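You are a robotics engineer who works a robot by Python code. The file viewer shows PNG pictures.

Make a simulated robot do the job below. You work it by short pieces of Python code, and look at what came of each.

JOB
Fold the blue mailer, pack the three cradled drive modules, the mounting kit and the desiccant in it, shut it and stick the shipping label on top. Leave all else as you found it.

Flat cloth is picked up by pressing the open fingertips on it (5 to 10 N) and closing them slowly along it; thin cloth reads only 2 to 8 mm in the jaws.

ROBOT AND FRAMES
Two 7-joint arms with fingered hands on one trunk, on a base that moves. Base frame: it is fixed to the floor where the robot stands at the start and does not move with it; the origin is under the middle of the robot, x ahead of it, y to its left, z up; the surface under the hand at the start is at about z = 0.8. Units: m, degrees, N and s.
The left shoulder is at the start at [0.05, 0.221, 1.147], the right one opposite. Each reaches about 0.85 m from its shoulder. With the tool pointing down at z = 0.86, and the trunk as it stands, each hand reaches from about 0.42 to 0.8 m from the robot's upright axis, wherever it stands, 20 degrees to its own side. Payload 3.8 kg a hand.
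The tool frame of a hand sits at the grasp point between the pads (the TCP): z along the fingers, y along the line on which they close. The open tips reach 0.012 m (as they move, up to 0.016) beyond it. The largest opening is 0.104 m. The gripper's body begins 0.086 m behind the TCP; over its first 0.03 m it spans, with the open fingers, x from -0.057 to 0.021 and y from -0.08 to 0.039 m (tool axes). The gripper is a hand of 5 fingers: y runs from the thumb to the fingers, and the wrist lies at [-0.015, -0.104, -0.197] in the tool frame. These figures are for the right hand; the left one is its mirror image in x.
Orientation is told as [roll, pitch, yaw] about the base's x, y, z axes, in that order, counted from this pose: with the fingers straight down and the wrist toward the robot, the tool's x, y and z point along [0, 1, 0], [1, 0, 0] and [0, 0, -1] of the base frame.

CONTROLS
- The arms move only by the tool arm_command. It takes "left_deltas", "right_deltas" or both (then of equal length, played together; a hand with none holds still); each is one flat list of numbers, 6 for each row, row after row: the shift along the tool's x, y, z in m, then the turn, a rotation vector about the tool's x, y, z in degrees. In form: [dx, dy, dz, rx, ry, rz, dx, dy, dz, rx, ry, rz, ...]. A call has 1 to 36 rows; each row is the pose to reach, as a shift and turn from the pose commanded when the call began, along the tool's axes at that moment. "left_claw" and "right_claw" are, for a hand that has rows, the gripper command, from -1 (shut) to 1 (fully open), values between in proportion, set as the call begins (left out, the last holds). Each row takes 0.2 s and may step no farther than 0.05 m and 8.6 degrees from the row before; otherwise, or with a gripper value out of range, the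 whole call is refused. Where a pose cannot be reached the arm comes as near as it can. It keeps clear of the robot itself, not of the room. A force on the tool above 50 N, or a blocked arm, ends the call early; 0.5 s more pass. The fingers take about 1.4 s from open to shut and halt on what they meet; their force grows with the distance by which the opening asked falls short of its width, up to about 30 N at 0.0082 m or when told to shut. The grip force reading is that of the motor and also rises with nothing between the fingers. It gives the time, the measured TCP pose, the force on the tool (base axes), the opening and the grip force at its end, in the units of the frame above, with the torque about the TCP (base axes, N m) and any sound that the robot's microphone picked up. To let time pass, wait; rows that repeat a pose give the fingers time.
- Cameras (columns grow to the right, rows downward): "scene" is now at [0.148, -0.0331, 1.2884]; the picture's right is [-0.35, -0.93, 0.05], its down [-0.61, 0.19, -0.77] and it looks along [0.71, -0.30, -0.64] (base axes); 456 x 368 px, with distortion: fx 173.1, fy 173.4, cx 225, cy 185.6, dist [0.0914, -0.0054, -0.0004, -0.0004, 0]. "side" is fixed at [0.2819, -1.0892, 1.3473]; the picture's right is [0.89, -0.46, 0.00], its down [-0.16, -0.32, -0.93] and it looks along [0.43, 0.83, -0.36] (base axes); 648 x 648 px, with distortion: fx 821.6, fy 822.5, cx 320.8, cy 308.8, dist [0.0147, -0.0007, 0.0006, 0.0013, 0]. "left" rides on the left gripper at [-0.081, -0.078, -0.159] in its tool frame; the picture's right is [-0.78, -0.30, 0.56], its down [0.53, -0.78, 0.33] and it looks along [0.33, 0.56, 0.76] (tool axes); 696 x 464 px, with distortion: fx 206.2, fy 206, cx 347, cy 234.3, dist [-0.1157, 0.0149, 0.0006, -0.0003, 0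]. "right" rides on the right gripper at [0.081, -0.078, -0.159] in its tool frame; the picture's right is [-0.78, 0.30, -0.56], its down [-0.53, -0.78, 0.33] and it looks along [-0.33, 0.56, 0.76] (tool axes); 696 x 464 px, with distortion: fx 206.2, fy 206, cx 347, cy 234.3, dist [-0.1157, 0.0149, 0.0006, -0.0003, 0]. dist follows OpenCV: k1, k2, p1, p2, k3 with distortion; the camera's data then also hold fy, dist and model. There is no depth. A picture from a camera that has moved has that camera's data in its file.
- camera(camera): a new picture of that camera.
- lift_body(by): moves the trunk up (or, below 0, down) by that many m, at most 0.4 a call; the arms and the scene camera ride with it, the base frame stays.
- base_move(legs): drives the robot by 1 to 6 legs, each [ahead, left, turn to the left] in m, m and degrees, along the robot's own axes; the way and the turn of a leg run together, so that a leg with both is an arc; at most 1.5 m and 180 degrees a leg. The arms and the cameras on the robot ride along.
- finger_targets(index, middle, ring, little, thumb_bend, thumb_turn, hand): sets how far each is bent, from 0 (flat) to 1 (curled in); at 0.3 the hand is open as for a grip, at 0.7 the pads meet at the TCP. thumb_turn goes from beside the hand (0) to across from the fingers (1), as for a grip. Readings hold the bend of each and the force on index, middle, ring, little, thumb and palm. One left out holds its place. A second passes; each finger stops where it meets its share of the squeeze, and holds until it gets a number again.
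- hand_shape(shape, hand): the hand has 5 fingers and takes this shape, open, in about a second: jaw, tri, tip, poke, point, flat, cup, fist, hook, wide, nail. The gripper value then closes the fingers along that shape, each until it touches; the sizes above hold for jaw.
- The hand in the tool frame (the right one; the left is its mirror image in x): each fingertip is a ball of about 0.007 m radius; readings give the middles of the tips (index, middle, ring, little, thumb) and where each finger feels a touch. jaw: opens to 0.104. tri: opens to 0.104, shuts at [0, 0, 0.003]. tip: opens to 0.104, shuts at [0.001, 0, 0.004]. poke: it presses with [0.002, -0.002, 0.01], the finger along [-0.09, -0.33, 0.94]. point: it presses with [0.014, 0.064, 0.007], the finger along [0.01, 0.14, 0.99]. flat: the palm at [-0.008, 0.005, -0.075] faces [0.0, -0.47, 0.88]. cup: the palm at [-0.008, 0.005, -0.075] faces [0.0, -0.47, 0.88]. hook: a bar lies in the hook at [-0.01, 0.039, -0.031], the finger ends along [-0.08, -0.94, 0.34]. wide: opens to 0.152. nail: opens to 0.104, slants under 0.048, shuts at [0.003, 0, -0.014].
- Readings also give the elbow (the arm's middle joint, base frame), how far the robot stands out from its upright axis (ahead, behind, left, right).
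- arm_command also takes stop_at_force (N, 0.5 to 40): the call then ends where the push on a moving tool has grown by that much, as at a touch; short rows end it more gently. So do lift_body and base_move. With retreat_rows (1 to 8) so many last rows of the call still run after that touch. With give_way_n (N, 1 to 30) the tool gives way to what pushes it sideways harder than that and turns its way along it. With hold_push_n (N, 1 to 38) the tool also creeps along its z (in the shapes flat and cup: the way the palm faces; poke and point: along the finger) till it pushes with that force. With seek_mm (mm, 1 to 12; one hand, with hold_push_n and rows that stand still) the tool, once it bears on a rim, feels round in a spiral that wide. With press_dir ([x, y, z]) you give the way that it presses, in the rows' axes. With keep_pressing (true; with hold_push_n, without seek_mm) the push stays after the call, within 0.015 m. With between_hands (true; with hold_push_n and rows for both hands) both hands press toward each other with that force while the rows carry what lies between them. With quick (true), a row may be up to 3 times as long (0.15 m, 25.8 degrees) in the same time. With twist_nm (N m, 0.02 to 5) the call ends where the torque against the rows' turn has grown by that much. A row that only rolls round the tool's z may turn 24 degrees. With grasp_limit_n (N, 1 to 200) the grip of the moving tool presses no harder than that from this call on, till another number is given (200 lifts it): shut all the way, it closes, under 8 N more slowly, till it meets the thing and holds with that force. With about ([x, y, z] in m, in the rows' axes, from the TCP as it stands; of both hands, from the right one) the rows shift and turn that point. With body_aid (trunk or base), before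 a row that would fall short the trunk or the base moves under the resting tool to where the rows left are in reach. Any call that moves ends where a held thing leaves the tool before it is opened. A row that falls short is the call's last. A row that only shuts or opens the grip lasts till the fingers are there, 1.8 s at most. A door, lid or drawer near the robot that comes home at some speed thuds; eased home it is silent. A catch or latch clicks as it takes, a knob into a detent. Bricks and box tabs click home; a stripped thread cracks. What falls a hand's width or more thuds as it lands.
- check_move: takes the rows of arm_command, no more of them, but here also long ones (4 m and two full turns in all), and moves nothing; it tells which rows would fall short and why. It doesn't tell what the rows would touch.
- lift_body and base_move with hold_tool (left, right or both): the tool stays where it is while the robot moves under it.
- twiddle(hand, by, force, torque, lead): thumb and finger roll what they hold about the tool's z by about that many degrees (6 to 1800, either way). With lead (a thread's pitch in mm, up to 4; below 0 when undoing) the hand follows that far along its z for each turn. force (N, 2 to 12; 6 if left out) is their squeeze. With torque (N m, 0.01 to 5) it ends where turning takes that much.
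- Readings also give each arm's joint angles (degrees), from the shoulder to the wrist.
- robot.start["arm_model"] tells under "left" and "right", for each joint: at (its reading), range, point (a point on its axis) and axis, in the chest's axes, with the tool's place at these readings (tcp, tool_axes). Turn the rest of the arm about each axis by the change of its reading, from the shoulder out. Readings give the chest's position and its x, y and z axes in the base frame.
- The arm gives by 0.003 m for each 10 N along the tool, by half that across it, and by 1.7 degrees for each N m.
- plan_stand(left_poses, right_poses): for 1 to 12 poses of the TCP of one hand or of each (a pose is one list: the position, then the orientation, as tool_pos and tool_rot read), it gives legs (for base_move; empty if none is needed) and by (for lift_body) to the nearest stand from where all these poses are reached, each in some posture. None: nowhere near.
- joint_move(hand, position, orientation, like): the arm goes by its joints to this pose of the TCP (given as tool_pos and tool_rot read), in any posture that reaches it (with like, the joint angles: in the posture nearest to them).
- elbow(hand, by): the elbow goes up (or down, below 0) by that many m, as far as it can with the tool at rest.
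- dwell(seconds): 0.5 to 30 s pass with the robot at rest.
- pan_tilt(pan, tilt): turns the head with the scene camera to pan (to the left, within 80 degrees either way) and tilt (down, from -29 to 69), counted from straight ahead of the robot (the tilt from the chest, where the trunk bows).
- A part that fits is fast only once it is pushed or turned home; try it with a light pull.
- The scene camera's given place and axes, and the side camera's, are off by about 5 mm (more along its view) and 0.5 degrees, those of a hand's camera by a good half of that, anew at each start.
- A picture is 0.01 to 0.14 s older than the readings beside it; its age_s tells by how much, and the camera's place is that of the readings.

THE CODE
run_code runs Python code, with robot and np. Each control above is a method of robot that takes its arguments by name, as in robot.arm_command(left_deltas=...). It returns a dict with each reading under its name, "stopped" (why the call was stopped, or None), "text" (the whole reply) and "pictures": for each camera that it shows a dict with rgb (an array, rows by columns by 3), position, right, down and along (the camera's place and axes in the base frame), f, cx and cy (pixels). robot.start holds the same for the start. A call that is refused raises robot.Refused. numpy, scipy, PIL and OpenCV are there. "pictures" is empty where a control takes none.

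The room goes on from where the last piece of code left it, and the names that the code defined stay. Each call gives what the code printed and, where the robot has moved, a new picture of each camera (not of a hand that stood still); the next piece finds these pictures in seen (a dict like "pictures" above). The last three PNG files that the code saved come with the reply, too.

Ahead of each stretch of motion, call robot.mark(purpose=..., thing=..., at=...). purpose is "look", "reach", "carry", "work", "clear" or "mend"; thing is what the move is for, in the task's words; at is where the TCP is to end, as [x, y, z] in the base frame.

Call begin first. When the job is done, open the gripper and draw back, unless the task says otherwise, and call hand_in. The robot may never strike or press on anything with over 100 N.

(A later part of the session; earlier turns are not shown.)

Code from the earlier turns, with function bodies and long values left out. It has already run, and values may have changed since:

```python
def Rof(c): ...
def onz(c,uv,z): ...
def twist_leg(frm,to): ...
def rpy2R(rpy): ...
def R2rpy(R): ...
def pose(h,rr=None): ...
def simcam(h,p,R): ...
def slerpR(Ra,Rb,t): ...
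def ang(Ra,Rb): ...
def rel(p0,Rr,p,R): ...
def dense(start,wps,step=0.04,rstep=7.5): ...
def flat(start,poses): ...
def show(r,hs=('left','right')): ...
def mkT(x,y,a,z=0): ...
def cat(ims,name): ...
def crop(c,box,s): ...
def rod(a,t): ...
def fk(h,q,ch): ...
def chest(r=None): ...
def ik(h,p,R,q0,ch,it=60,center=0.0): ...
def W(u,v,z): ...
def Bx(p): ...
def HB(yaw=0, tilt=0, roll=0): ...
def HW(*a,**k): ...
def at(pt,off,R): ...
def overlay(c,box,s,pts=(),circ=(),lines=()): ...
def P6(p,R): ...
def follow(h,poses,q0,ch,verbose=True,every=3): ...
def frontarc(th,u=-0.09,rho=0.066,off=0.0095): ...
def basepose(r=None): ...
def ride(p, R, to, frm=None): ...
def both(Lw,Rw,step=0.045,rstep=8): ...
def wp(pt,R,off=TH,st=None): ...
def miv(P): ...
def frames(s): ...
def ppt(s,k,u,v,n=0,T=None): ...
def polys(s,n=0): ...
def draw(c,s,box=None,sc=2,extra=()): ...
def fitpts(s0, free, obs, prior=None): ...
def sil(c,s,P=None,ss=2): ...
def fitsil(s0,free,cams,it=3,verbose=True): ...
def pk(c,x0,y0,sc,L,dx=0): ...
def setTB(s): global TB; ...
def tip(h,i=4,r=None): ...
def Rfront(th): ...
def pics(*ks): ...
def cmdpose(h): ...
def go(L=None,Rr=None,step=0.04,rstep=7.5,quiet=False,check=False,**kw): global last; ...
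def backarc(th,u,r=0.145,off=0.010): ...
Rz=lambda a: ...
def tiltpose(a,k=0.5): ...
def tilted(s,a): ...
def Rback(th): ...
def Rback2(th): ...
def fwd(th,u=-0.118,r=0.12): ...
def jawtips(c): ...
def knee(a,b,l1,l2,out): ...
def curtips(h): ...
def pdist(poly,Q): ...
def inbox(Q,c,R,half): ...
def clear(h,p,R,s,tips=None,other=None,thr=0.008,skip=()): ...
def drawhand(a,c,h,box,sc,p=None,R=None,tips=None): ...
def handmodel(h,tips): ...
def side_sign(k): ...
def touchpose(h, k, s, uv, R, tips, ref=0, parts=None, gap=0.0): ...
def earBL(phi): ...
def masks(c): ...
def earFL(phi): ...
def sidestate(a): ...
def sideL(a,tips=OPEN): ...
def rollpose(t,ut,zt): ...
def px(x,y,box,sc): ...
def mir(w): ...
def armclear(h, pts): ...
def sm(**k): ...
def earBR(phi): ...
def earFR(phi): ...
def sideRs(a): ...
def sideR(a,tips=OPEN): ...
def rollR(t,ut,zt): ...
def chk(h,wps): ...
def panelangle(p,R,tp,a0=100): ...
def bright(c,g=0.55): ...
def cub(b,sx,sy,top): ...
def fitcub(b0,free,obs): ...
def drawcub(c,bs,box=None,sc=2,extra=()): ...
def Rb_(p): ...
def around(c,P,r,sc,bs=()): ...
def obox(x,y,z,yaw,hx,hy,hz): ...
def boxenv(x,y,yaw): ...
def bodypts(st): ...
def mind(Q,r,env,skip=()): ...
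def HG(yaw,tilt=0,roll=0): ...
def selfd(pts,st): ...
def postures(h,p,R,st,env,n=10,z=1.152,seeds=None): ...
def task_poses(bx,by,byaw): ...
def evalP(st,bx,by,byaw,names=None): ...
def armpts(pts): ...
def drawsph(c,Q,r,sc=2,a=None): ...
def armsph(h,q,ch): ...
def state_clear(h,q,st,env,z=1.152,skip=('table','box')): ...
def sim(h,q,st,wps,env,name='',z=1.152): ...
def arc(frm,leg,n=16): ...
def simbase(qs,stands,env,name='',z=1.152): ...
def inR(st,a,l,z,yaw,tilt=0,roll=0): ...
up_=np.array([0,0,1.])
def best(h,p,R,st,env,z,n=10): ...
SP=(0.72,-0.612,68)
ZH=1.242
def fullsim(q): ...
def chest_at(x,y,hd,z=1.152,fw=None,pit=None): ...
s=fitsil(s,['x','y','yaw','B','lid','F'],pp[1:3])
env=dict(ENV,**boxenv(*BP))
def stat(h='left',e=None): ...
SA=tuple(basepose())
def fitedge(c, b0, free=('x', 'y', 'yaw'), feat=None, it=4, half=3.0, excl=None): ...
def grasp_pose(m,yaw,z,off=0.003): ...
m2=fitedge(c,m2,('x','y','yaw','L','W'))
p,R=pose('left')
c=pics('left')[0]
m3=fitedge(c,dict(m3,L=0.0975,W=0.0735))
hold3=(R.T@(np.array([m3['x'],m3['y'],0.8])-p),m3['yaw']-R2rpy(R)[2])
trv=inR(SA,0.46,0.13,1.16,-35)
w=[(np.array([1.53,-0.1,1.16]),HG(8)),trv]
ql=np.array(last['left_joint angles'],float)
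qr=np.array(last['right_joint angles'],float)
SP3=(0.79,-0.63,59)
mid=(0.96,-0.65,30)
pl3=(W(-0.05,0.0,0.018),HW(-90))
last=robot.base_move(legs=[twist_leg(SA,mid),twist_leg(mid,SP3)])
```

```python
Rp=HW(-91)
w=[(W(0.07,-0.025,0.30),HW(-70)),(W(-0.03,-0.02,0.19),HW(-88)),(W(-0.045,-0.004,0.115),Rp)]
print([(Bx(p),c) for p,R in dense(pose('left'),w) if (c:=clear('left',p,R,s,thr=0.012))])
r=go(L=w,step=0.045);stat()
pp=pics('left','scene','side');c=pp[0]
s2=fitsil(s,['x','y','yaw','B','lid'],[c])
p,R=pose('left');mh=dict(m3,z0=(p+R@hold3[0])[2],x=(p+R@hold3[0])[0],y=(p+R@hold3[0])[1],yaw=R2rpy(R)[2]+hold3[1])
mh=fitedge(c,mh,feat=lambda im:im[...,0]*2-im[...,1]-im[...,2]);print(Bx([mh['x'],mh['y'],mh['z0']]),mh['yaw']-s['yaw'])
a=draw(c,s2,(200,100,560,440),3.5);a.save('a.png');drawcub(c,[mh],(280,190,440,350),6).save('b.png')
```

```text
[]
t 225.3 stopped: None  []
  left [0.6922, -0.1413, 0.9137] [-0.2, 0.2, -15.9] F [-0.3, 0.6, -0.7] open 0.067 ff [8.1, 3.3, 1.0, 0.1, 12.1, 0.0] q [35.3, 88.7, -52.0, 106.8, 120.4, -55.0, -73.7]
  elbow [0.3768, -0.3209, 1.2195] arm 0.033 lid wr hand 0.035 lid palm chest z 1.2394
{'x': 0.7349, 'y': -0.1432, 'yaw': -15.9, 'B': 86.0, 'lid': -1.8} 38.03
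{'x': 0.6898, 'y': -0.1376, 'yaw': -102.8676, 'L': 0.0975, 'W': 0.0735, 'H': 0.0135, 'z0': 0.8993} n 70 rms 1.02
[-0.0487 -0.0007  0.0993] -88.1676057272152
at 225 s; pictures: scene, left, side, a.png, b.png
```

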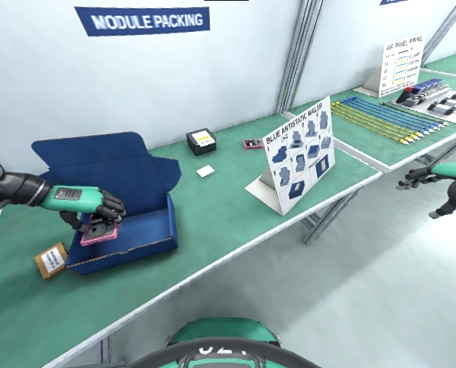

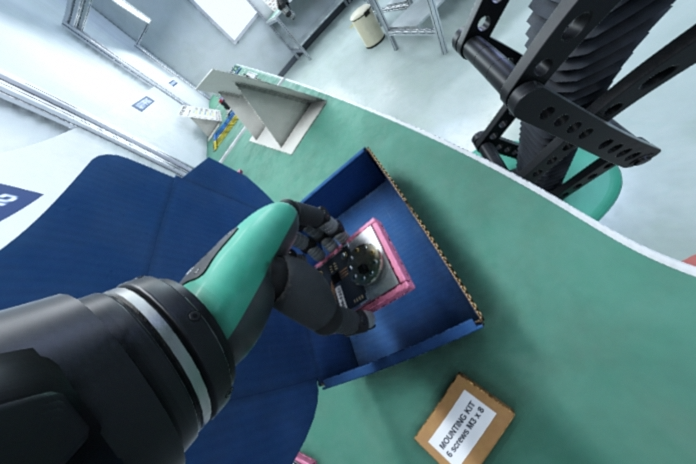

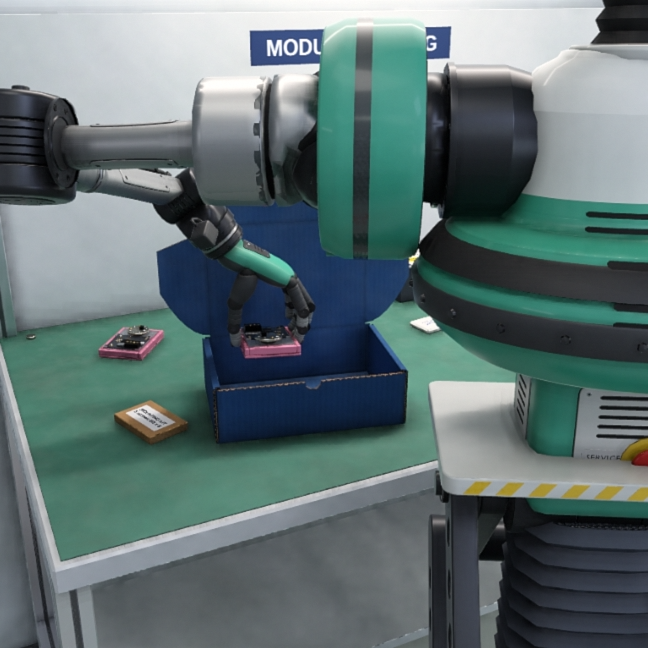

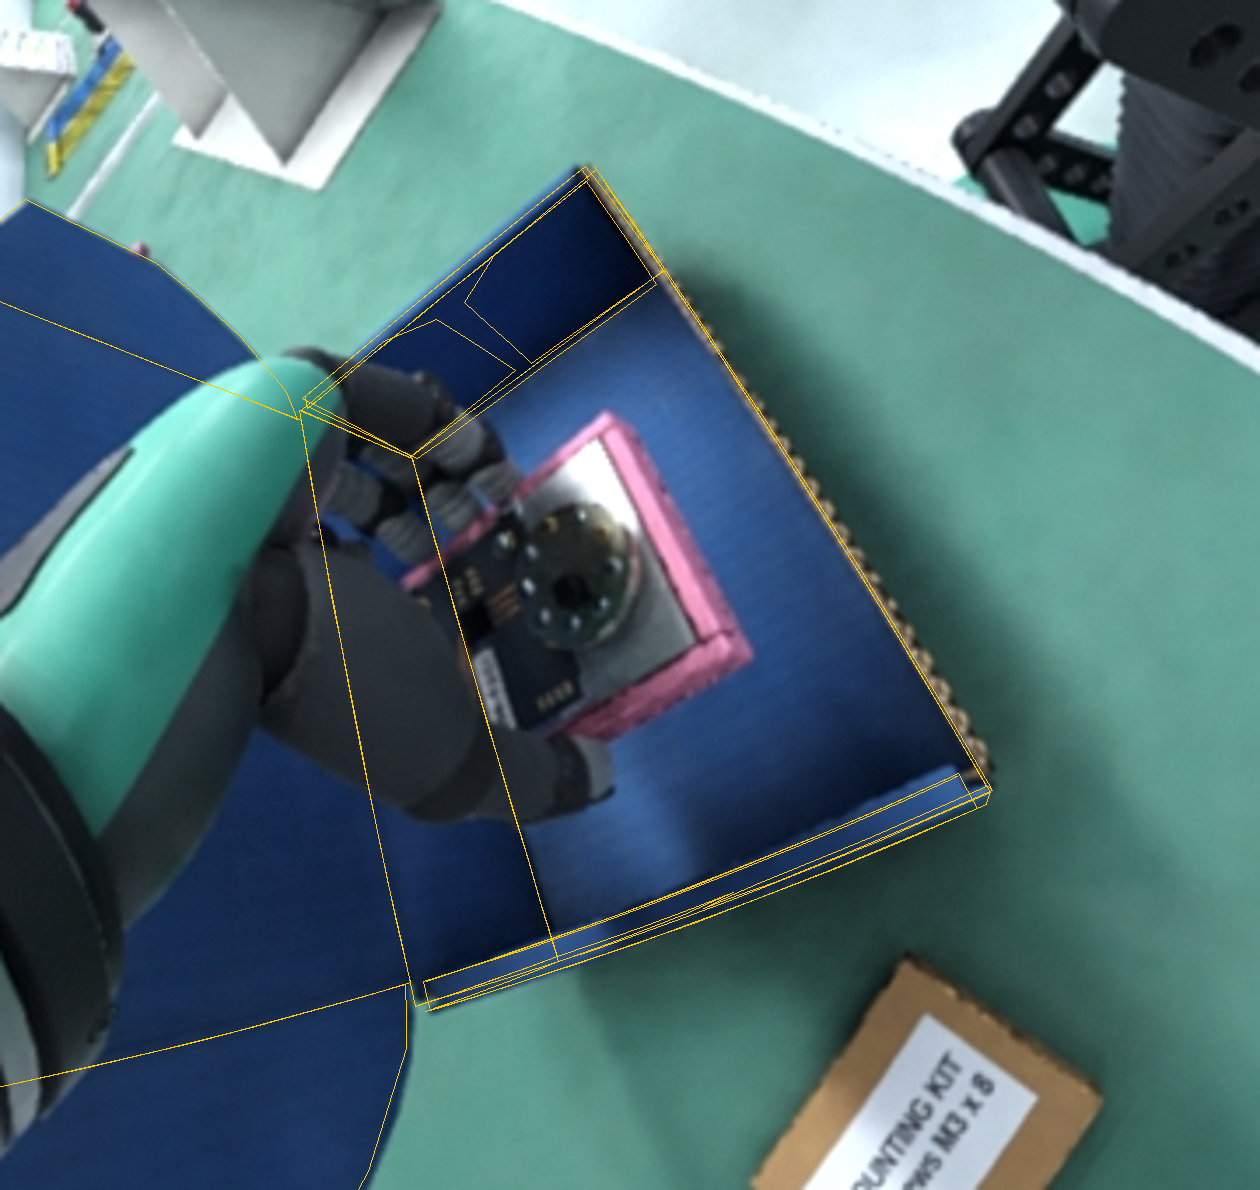

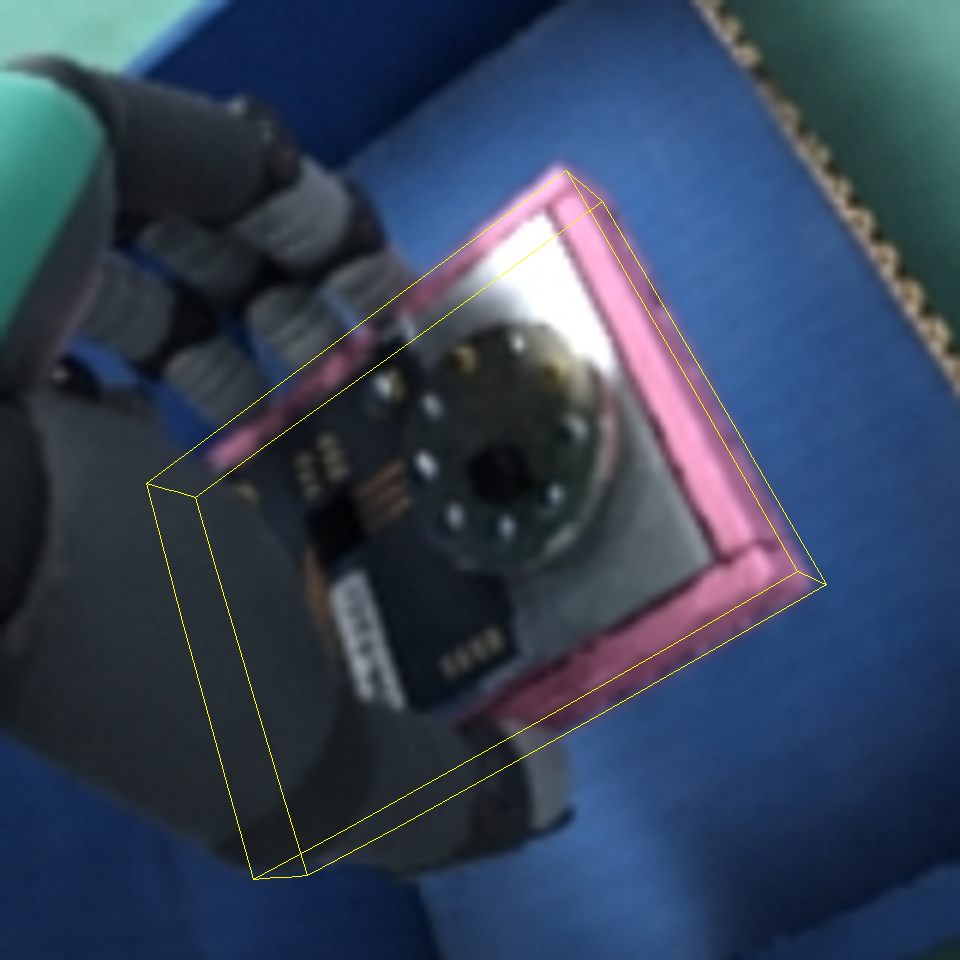

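```python
s.update(x=0.7367,y=-0.1455,yaw=-15.2);setTB(s)
Rp=HW(-91.5);pt=W(-0.046,0.002,0.0)
print(clear('left',pt+up_*0.0174,Rp,s,jawtips(0.6),thr=0.012))
r=go(L=[(pt+up_*0.05,Rp,0.035),(pt+up_*0.024,Rp,0.015)],quiet=True)
r=go(L=[(pt+up_*0.0145,Rp,0.0025)],stop_at_force=3);print(Bx(pose('left')[0]));stat()
pp=pics('left','side');crop(pp[0],(230,130,560,420),4).save('a.png')
```

```text
[('base', 'middle', 3), ('eBL', 'thumbB', 12), ('pL', 'thumbB', 8), ('iL', 'thumbB', 5), ('table', 'middle', 6)]
t 228.6 stopped: stopped in row 4 (left hand): the force on the tool changed by as much as was asked; the commanded pose now lies on the row's line, as far along as the tool got  []
  left [0.6926, -0.1318, 0.8206] [0.0, -0.2, -16.5] F [-0.7, -0.3, 0.3] open 0.0689 ff [7.6, 3.4, 2.4, 0.1, 12.5, 0.0] q [30.2, 77.4, -55.0, 94.6, 117.0, -51.3, -82.4]
[-0.0461  0.0017  0.0206]
  elbow [0.4011, -0.3071, 1.1685] arm 0.018 lid wr hand 0.018 lid wrist chest z 1.2393
at 229 s; pictures: scene, left, side, a.png
```

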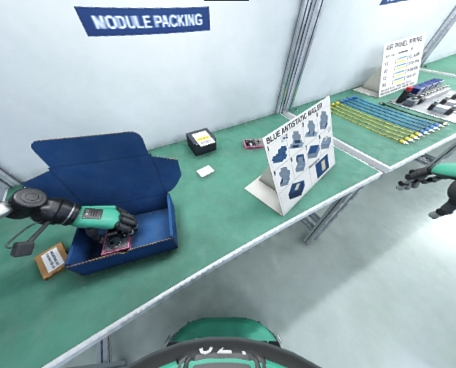

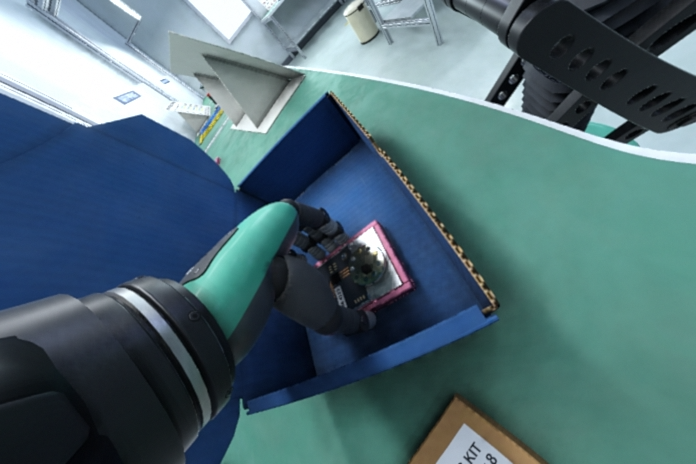

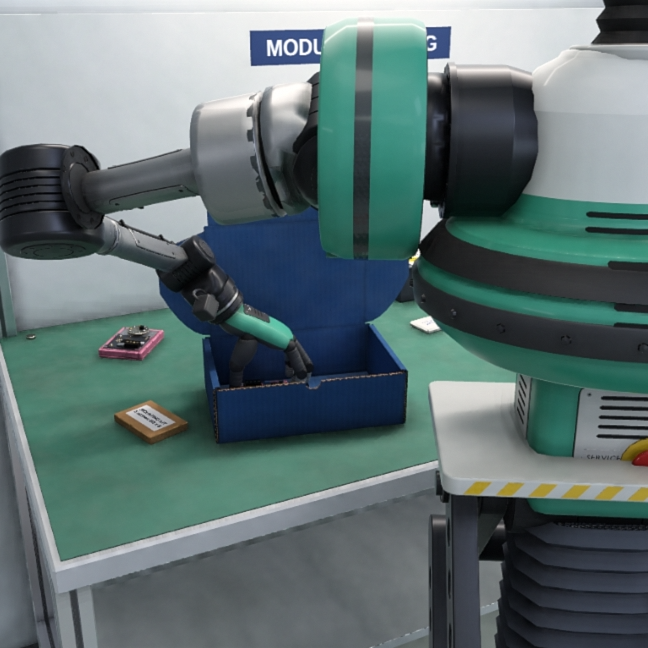

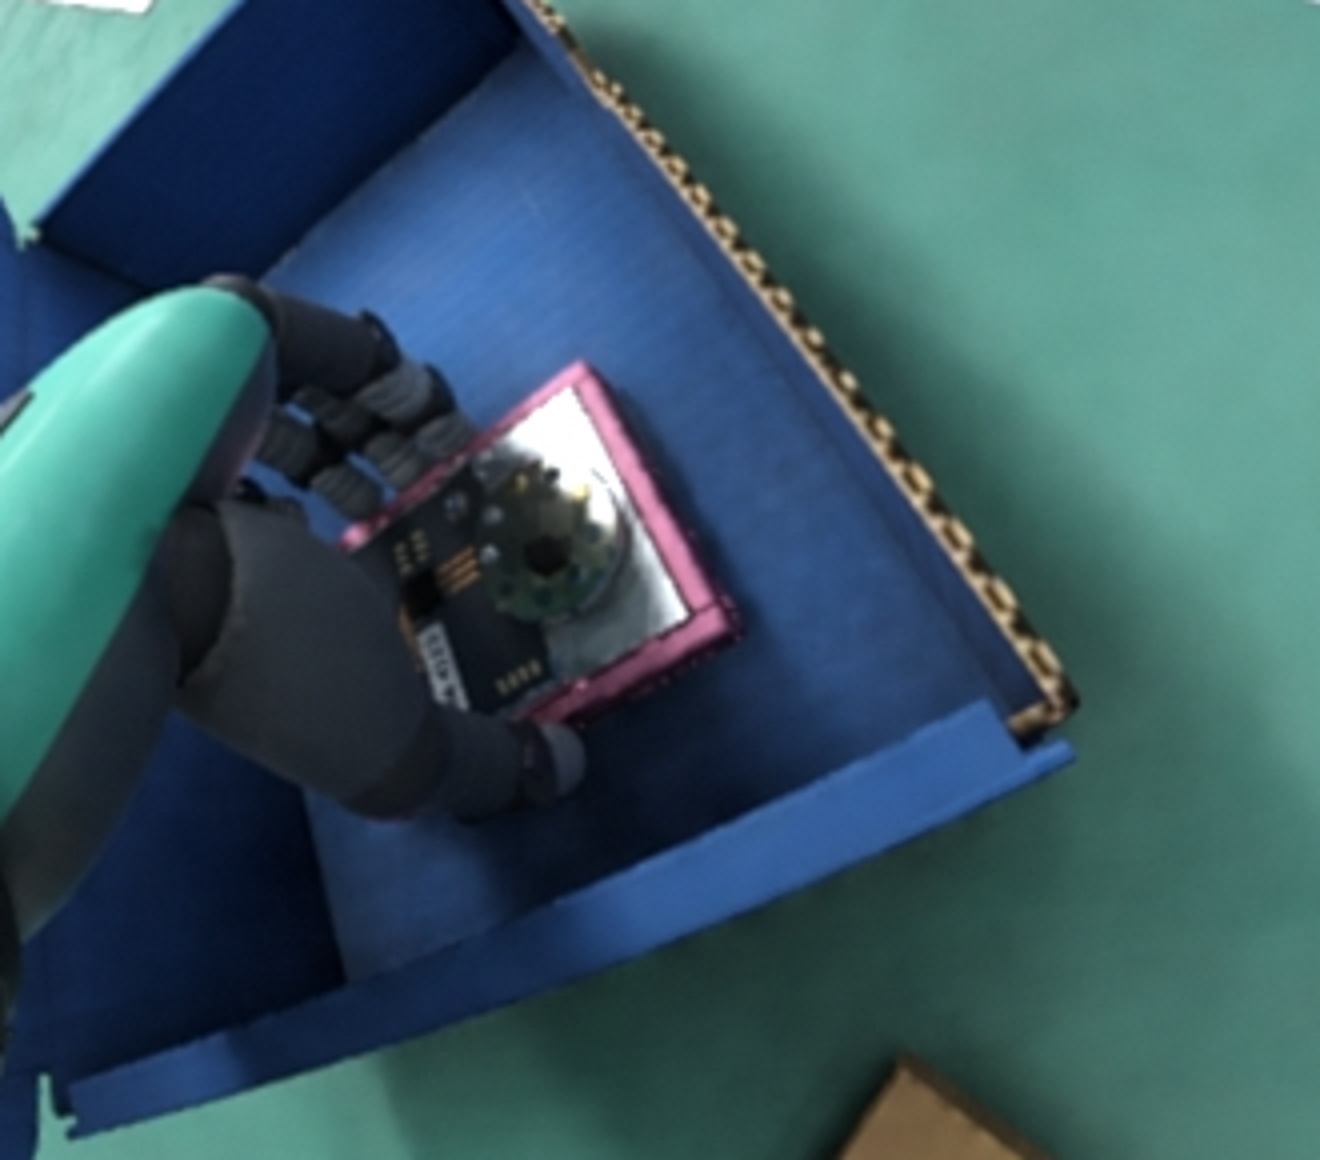

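```python
p,R=pose('left');SP3=tuple(basepose())
robot.mark(purpose='clear',thing='drive module 3',at=[float(x) for x in p+up_*0.1])
last=robot.arm_command(left_deltas=[0]*6,left_claw=0.68);show(last,['left'])
trv=inR(SP3,0.46,0.13,1.16,-30)
w=[(p+up_*0.03,R,0.016),(W(-0.043,-0.004,0.115),R),(W(-0.02,-0.022,0.19),HW(-86))]
r=go(L=w,step=0.045)
pp=pics('left','side');c=pp[0]
pinkf=lambda im:im[...,0]*2-im[...,1]-im[...,2]
p3=W(-0.048,0.004,0);m3=fitedge(c,dict(m3,x=p3[0],y=p3[1],z0=0.803,yaw=s['yaw']-90),feat=pinkf);print(Bx([m3['x'],m3['y'],0.8]),m3['yaw']-s['yaw'])
a=drawcub(c,[m3],(280,140,520,400),4.5);a.save('b.png');draw(c,s,(280,140,520,400),4.5).save('a.png')
```

```text
t 230.0 stopped: None  []
  left [0.6926, -0.1317, 0.8207] [-0.1, -0.2, -16.5] F [-0.3, 0.2, 0.2] open 0.0889 ff [0.1, 0.0, 0.0, 0.0, 0.0, 0.0] q [30.3, 77.3, -55.1, 94.6, 116.8, -51.4, -82.2]
t 231.8 stopped: None  []
  left [0.7129, -0.1617, 0.9888] [0.1, 0.3, -11.5] F [0.2, 0.2, -0.6] open 0.0888 ff [0.1, 0.1, 0.0, 0.0, 0.0, 0.0] q [37.3, 95.6, -45.0, 117.6, 120.9, -55.6, -59.7]
{'x': 0.6917, 'y': -0.128, 'yaw': -104.845, 'L': 0.0975, 'W': 0.0735, 'H': 0.0135, 'z0': 0.803} n 66 rms 0.44
[-0.048   0.0051  0.    ] -89.64497159616089
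at 232 s; pictures: scene, left, side, b.png, a.png
```

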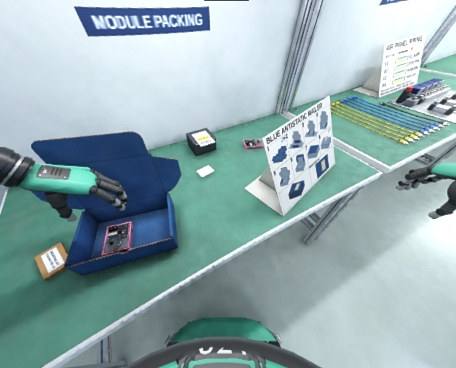

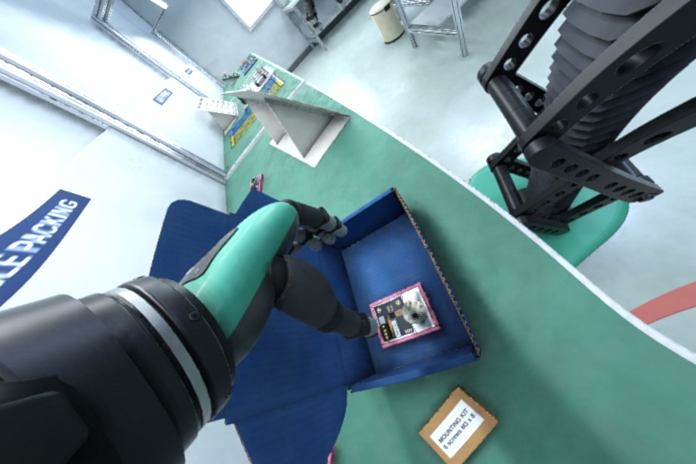

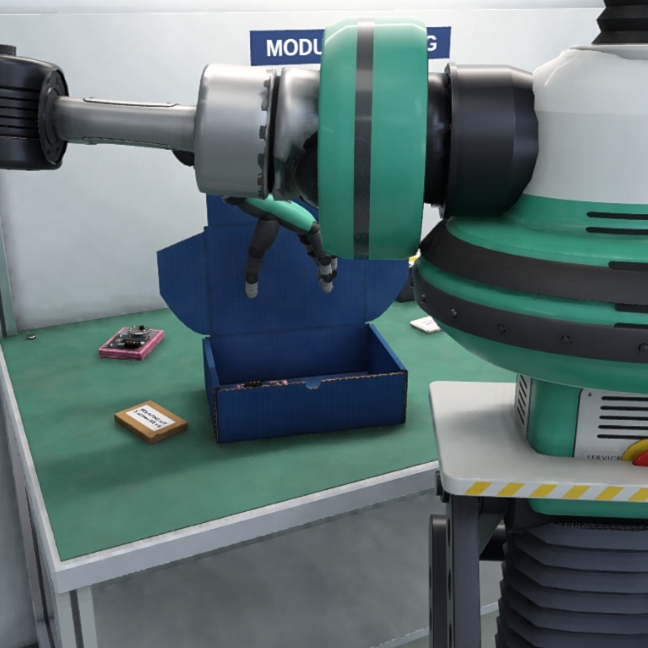

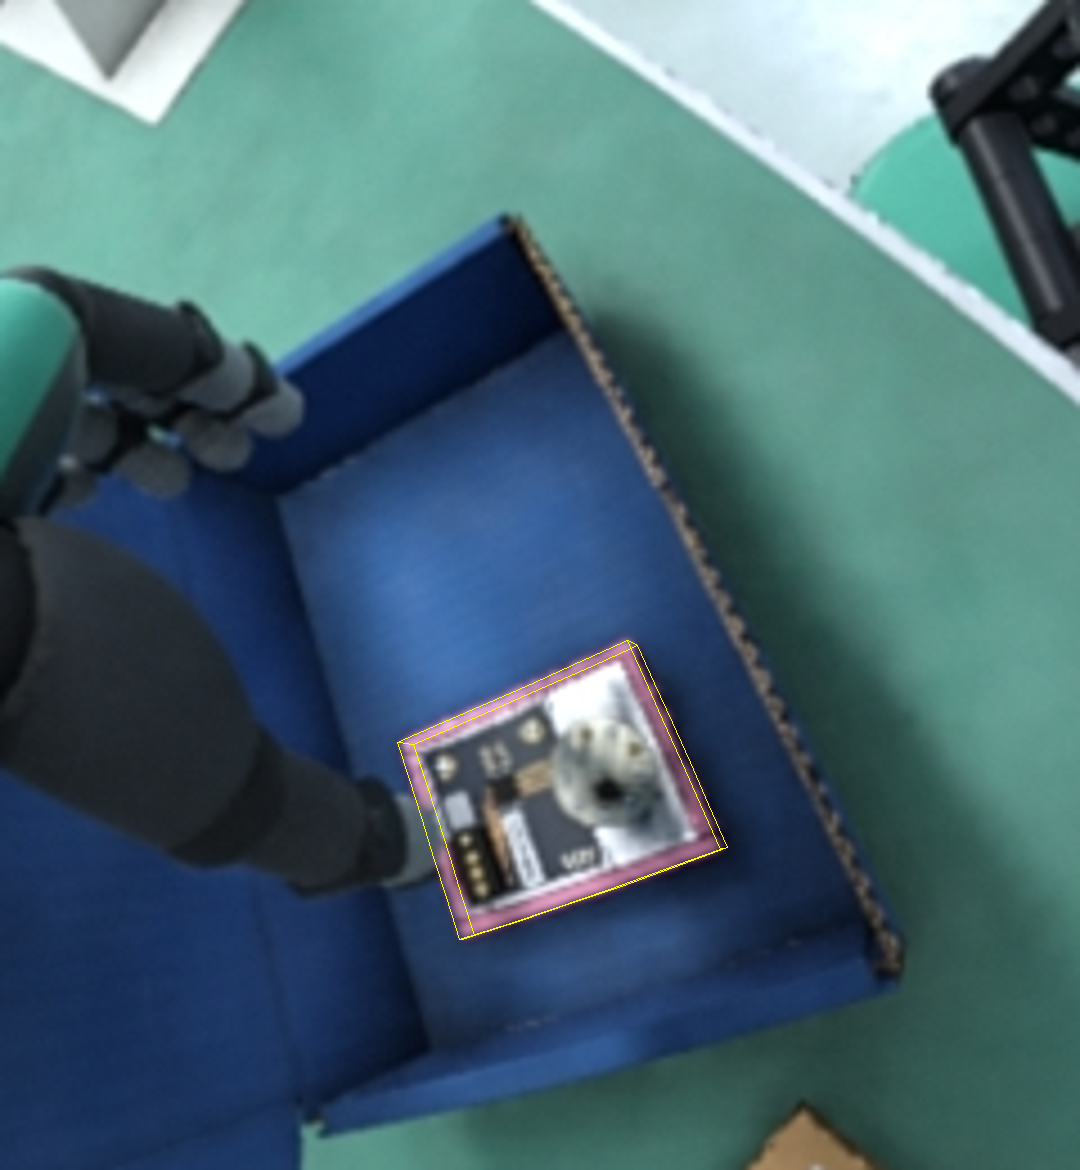

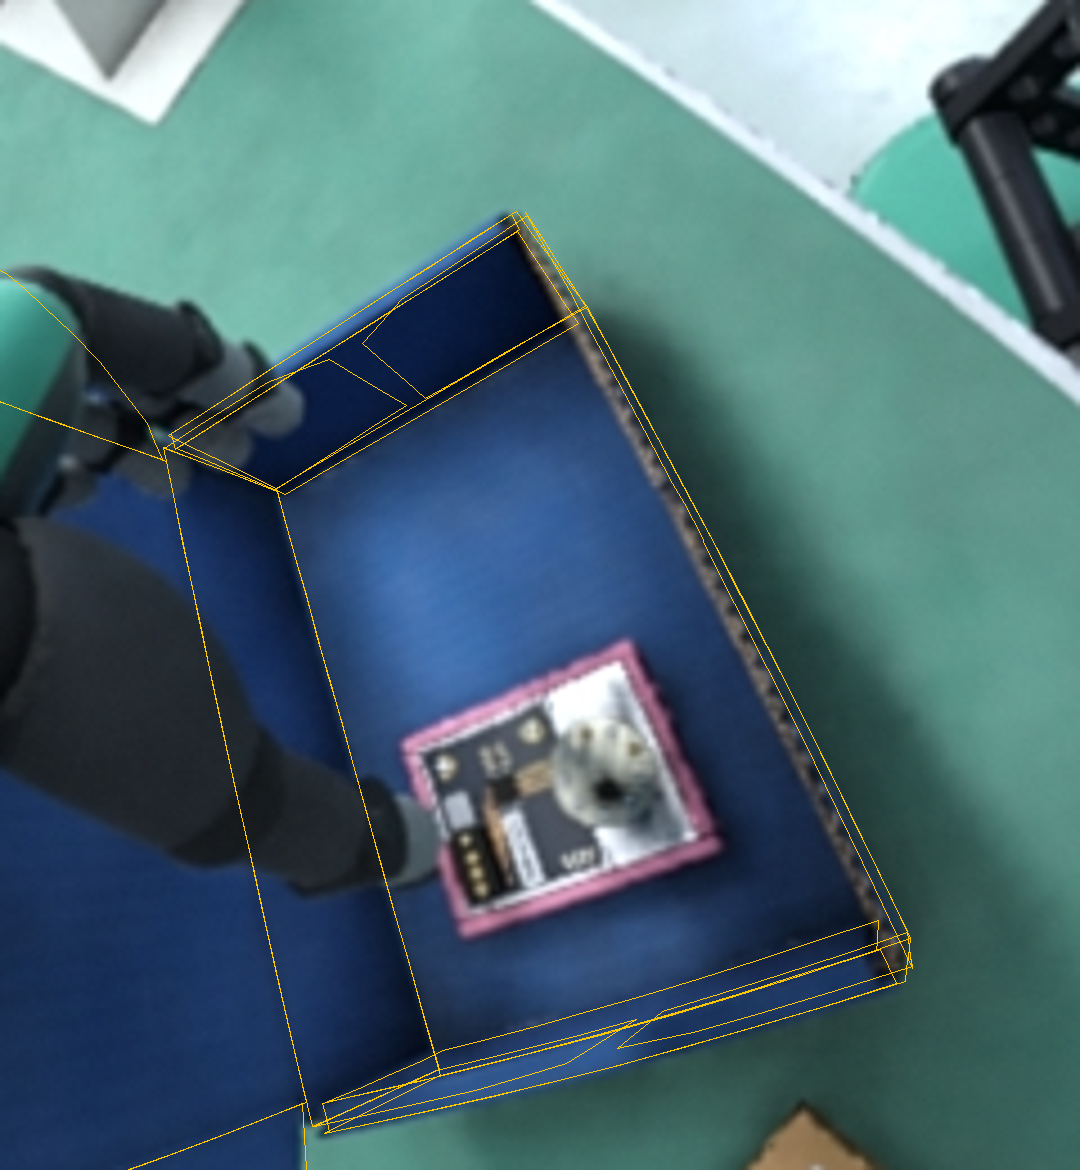

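```python
for q in [(278,493),(562,335),(428,1045),(868,920),(530,1025),(795,942),(335,465)]: print(np.round(Bx(onz(c,px(*q,(280,140),4.5),0.803)),4))
w=[(W(0.07,-0.025,0.30),HW(-68)),trv]
ql=sim('left',np.array(last['left_joint angles'],float),SP3,w,env,'out',ZH)
robot.mark(purpose='reach',thing='drive module 2',at=[float(m2['x']),float(m2['y']),0.8135])
r=go(L=w,step=0.048);stat()
ql=np.array(last['left_joint angles'],float);qr=np.array(last['right_joint angles'],float)
SA=(1.087,-0.588,6);mid=(0.96,-0.65,30)
simbase({'left':ql,'right':qr},[SP3,mid,SA],env,'P->A',ZH)
```

```text
[0.1231 0.083  0.003 ]
[ 0.1196 -0.0696  0.003 ]
[-0.1161  0.0849  0.003 ]
[-0.1182 -0.075   0.003 ]
[-0.1184  0.0436  0.003 ]
[-0.1175 -0.0517  0.003 ]
[0.1206 0.0497 0.003 ]
out [71, 50, -44, 119, 71, -90, 28] elb [ 0.54 -0.22  1.18] err 0.0 dq 7 jm 16 (0.067, 'tuck', 'wr') (0.035, 'tuck', 'little')
t 233.4 stopped: None  []
  left [0.9176, -0.1733, 1.1621] [0.0, -0.2, 29.4] F [-0.9, 0.0, 0.0] open 0.0888 ff [0.1, 0.0, 0.1, 0.0, 0.0, 0.0] q [70.9, 48.6, -43.3, 118.3, 70.6, -90.3, 28.1]
  elbow [0.5387, -0.2181, 1.1806] arm 0.159 tuck elb hand 0.086 tuck ring chest z 1.2433
P->A body (0.051, 'table', [1.05, -0.6, 12.0]) {'left': [(0.031, 'tuck', 'elb'), (0.086, 'card', 'middle')], 'right': [(0.365, 'table', 'wr'), (0.202, 'table', 'index')]}
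at 233 s; pictures: scene, left, side
```

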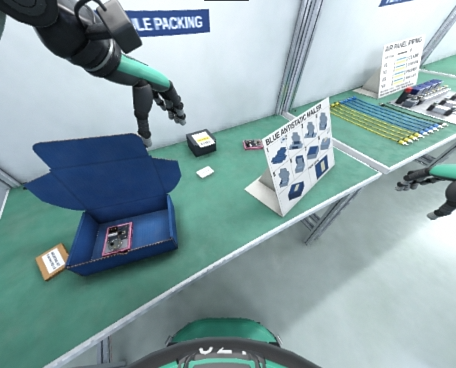

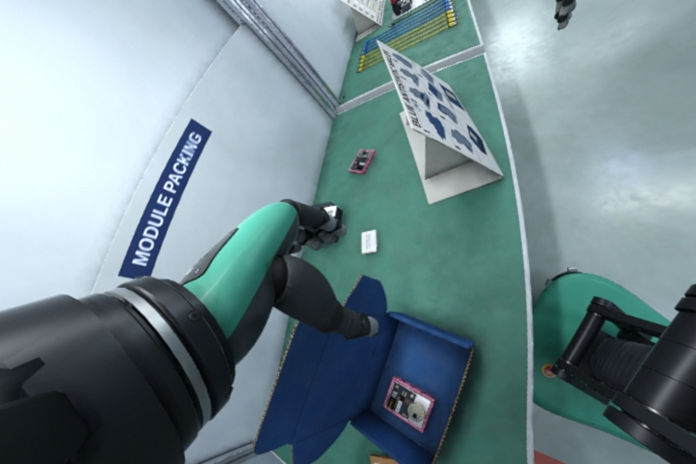

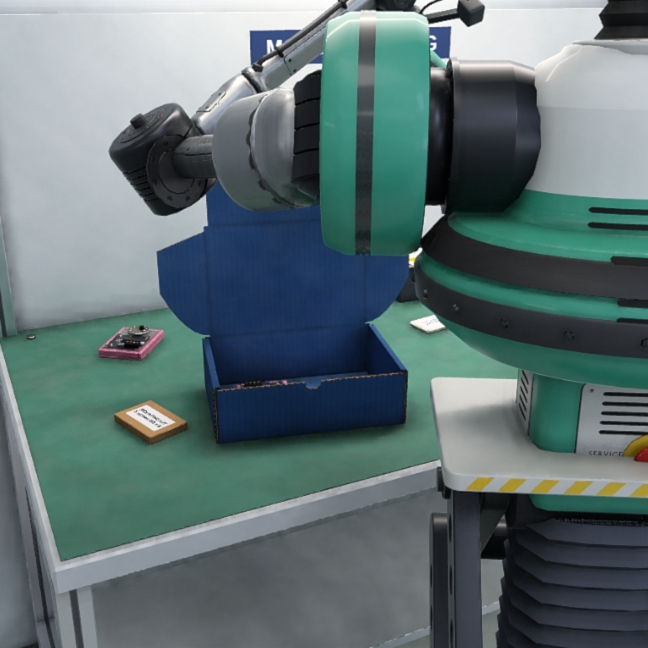

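```python
mid=(0.96,-0.67,30);simbase({'left':ql,'right':qr},[SP3,mid,SA],env,'P->A',ZH)
last=robot.base_move(legs=[twist_leg(SP3,mid),twist_leg(mid,SA)]);show(last,['left']);SA=tuple(basepose());print(SA);stat()
m2.update(L=0.0975,W=0.0735)
g2=grasp_pose(m2,m2['yaw'],0.8135,0.0)
w=[(np.array([1.44,-0.13,1.15]),HG(-24)),(g2[0]+[0,-0.02,0.29],g2[1]),(g2[0]+up_*0.11,g2[1])]
q=sim('left',np.array(last['left_joint angles'],float),SA,w+[g2],env,'pick2',ZH)
go(L=w+[g2],step=0.048,check=True)
```

```text
P->A body (0.052, 'table', [1.09, -0.59, 6.0]) {'left': [(0.045, 'tuck', 'elb'), (0.087, 'card', 'middle')], 'right': [(0.366, 'table', 'wr'), (0.203, 'table', 'index')]}
t 237.2 stopped: None  []
  left [1.5261, -0.4053, 1.1609] [0.0, -0.3, -23.4] F [0.1, -0.9, 0.2] open 0.0888 ff [0.1, 0.1, 0.1, 0.0, 0.0, 0.0] q [70.8, 48.8, -43.4, 118.4, 70.7, -90.3, 28.1]
(1.0848, -0.5793, 6.4)
  elbow [1.2615, -0.1334, 1.1847] arm 0.049 card elb hand 0.235 prop12 thumb chest z 1.2419
pick2 [42, 79, -74, 51, 153, -50, -93] elb [ 1.11 -0.07  1.18] err 0.0 dq 5 jm 11 (0.056, 'card', 'elb') (0.065, 'card', 'index')
CHECK 19 rows: every row is in reach
left fingertips at the last pose, as now bent (base frame): [[1.439, 0.052, 0.809], [1.447, 0.067, 0.809], [1.454, 0.082, 0.813], [1.461, 0.095, 0.829], [1.349, 0.099, 0.81]]
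at 237 s; pictures: scene, right, left, side
```

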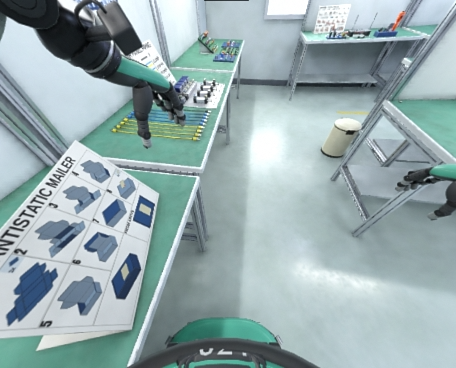

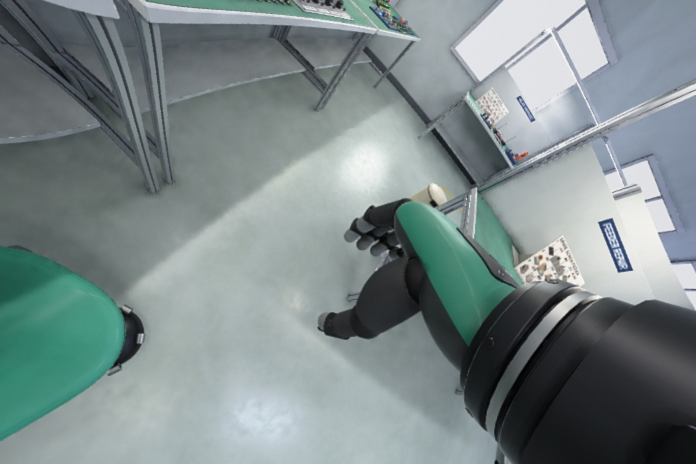

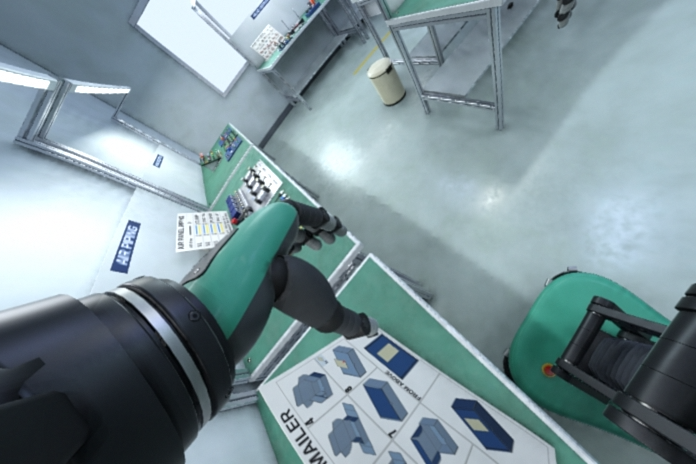

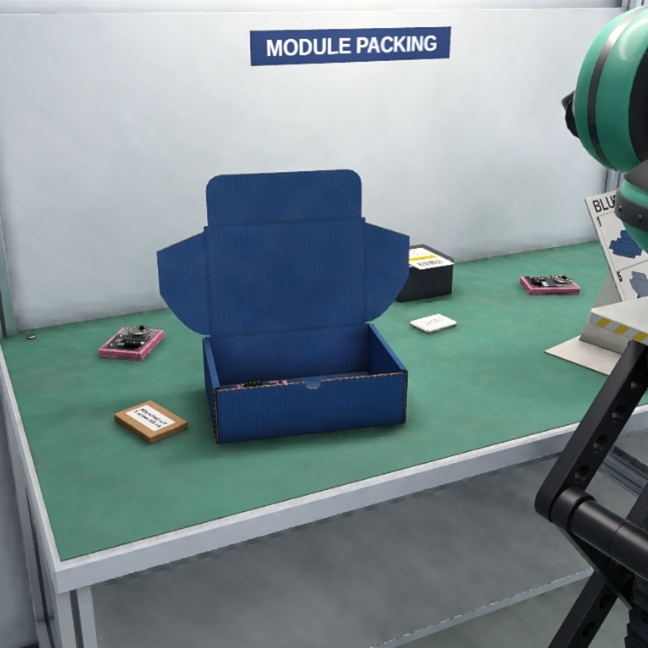

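```python
last=robot.hand_shape(shape='wide',hand='left');print(last['left_fingertips'],last['left_opening'])
r=go(L=w,step=0.045,left_claw=0.55);stat();print(last['left_fingertips'],last['left_opening'])
c=pics('left')[0];m2=fitedge(c,m2);drawcub(c,[m2]).save('a.png')
```

```text
[[-0.0064, 0.0822, -0.0139], [0.0112, 0.0805, -0.0109], [0.0271, 0.0786, -0.0133], [0.0457, 0.0754, -0.0359], [-0.0005, -0.0842, -0.0141]] 0.1495
t 242.0 stopped: None  []
  left [1.3952, 0.0778, 0.9249] [-0.1, 0.1, -24.5] F [-0.2, -0.5, 0.0] open 0.1169 ff [0.0, 0.0, 0.0, 0.0, 0.1, 0.0] q [46.8, 92.4, -67.7, 65.3, 141.5, -55.5, -78.9]
  elbow [1.0731, -0.0682, 1.234] arm 0.103 wall wr hand 0.112 wall wrist chest z 1.2407
[[-0.0059, 0.0647, -0.0004], [0.0108, 0.0656, 0.0], [0.0285, 0.0651, -0.0027], [0.0434, 0.0632, -0.0243], [0.0004, -0.067, -0.0014]] 0.1169
{'x': 1.3977, 'y': 0.0779, 'yaw': -24.8374, 'L': 0.0975, 'W': 0.0735, 'H': 0.0135} n 78 rms 0.15
at 242 s; pictures: scene, left, side, a.png
```

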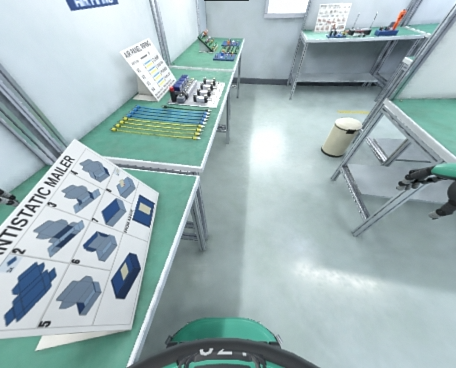

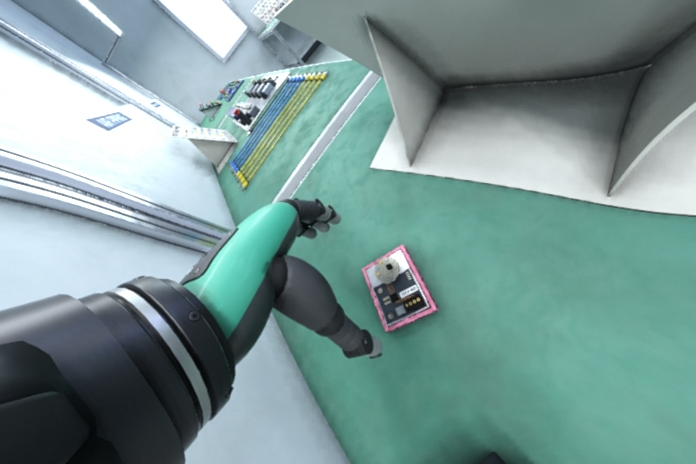

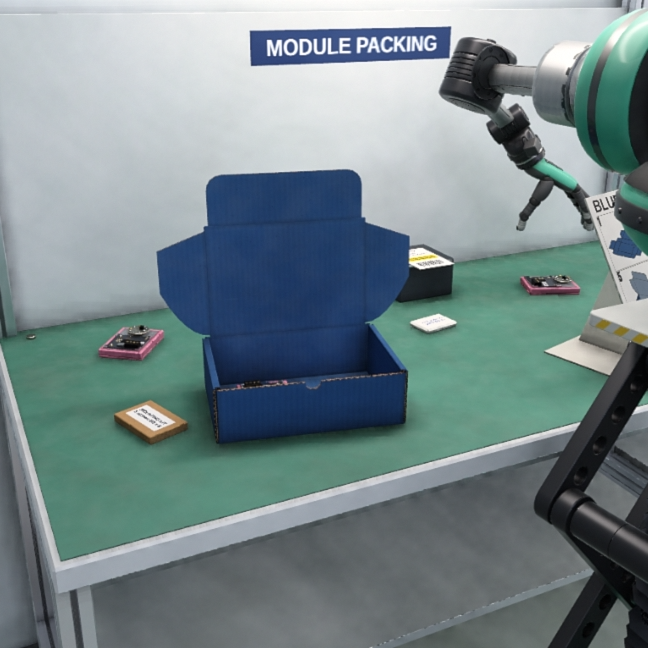

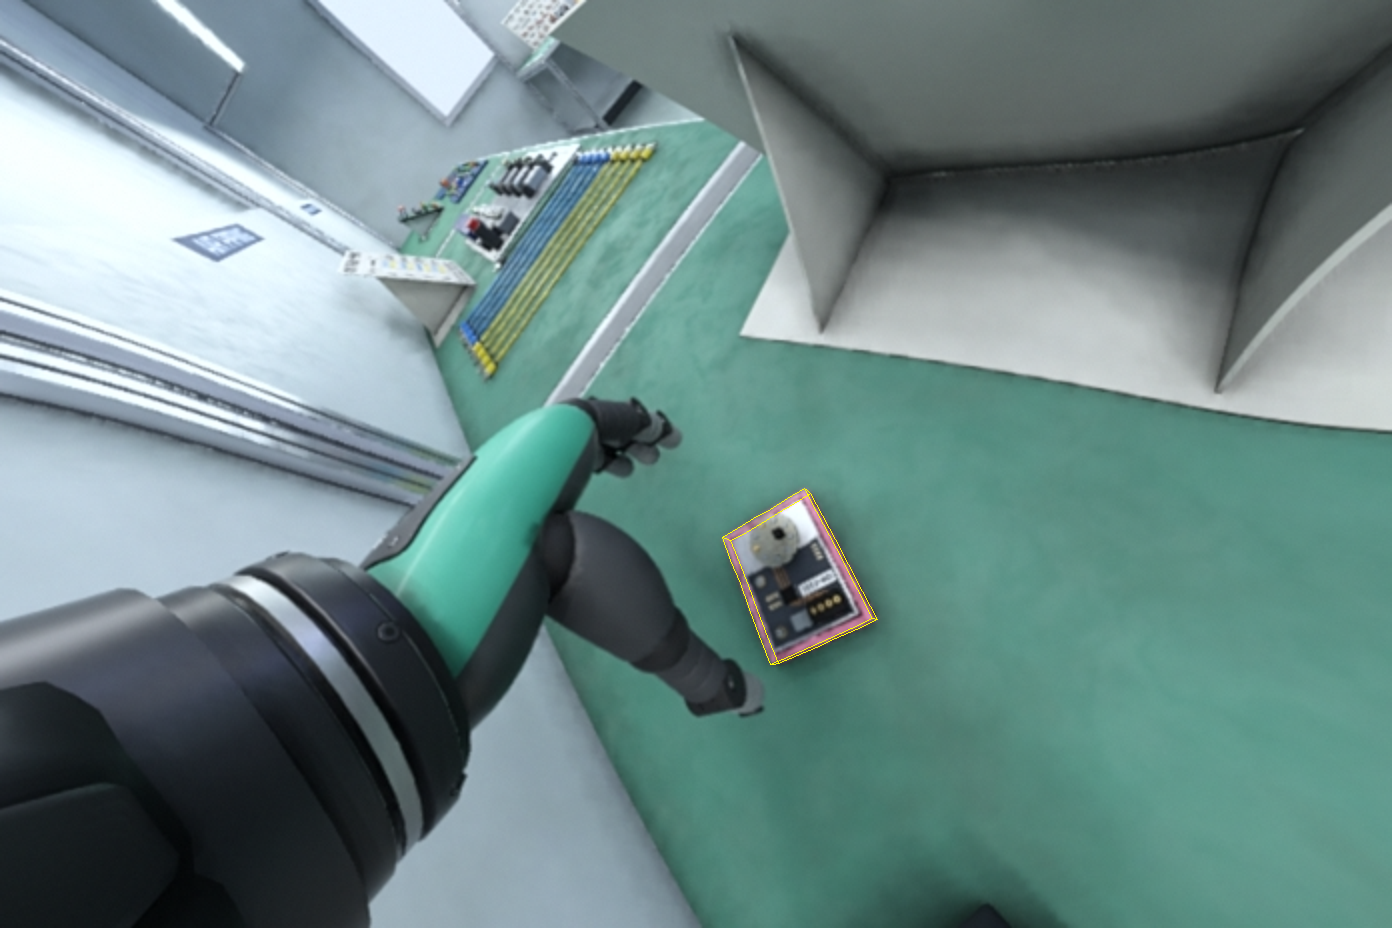

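```python
def grip(h='left',lim=14,need=0.75,maxt=4):
    global last
    last=robot.arm_command(**{h+'_deltas':[0]*6,h+'_claw':-1},grasp_limit_n=lim);t=0
    while last[h+'_grip_force']<need*lim and t<maxt: last=robot.dwell(seconds=0.5);t+=0.5
    show(last,[h]);print(last[h+'_grip_force'],last.get(h+'_touch'))
g2=grasp_pose(m2,m2['yaw'],0.8127,0.003);g2=(g2[0]-g2[1][:,1]*0.0015,g2[1])
r=go(L=[(g2[0]+up_*0.022,g2[1],0.035),(g2[0],g2[1],0.011)],left_claw=0.48);stat()
grip()
c=pics('left')[0];m2=fitedge(c,m2);drawcub(c,[m2],(230,150,500,400),4).save('a.png')
p,R=pose('left');hold2=(R.T@(np.array([m2['x'],m2['y'],0.8])-p),m2['yaw']-R2rpy(R)[2]);print(hold2)
```

```text
t 243.5 stopped: None  []
  left [1.3947, 0.0765, 0.8129] [-0.3, 0.0, -25.0] F [0.0, -0.1, 0.2] open 0.1128 ff [0.1, 0.0, 0.0, 0.1, 0.0, 0.1] q [39.6, 78.0, -70.2, 48.8, 150.1, -52.3, -93.0]
  elbow [1.112, -0.0771, 1.1728] arm 0.106 disp wr hand 0.112 wall wrist chest z 1.2407
t 245.2 stopped: None  []
  left [1.3942, 0.0765, 0.8133] [-0.1, 0.4, -25.1] F [-0.8, 1.3, 1.1] open 0.0928 ff [6.1, 3.8, 3.3, 0.0, 15.0, 0.0] q [39.7, 78.2, -70.2, 49.1, 149.8, -52.1, -92.8]
14.1 [[-0.0062, 0.0493, -0.0011], [0.011, 0.0493, 0.0045], [0.028, 0.0485, 0.0004], None, [-0.0013, -0.0491, 0.0002]]
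{'x': 1.3961, 'y': 0.0782, 'yaw': -24.0511, 'L': 0.0975, 'W': 0.0735, 'H': 0.0135} n 67 rms 0.59
(array([0.0023, 0.0011, 0.0133]), np.float64(1.0489407940067927))
at 245 s; pictures: scene, left, side, a.png
```

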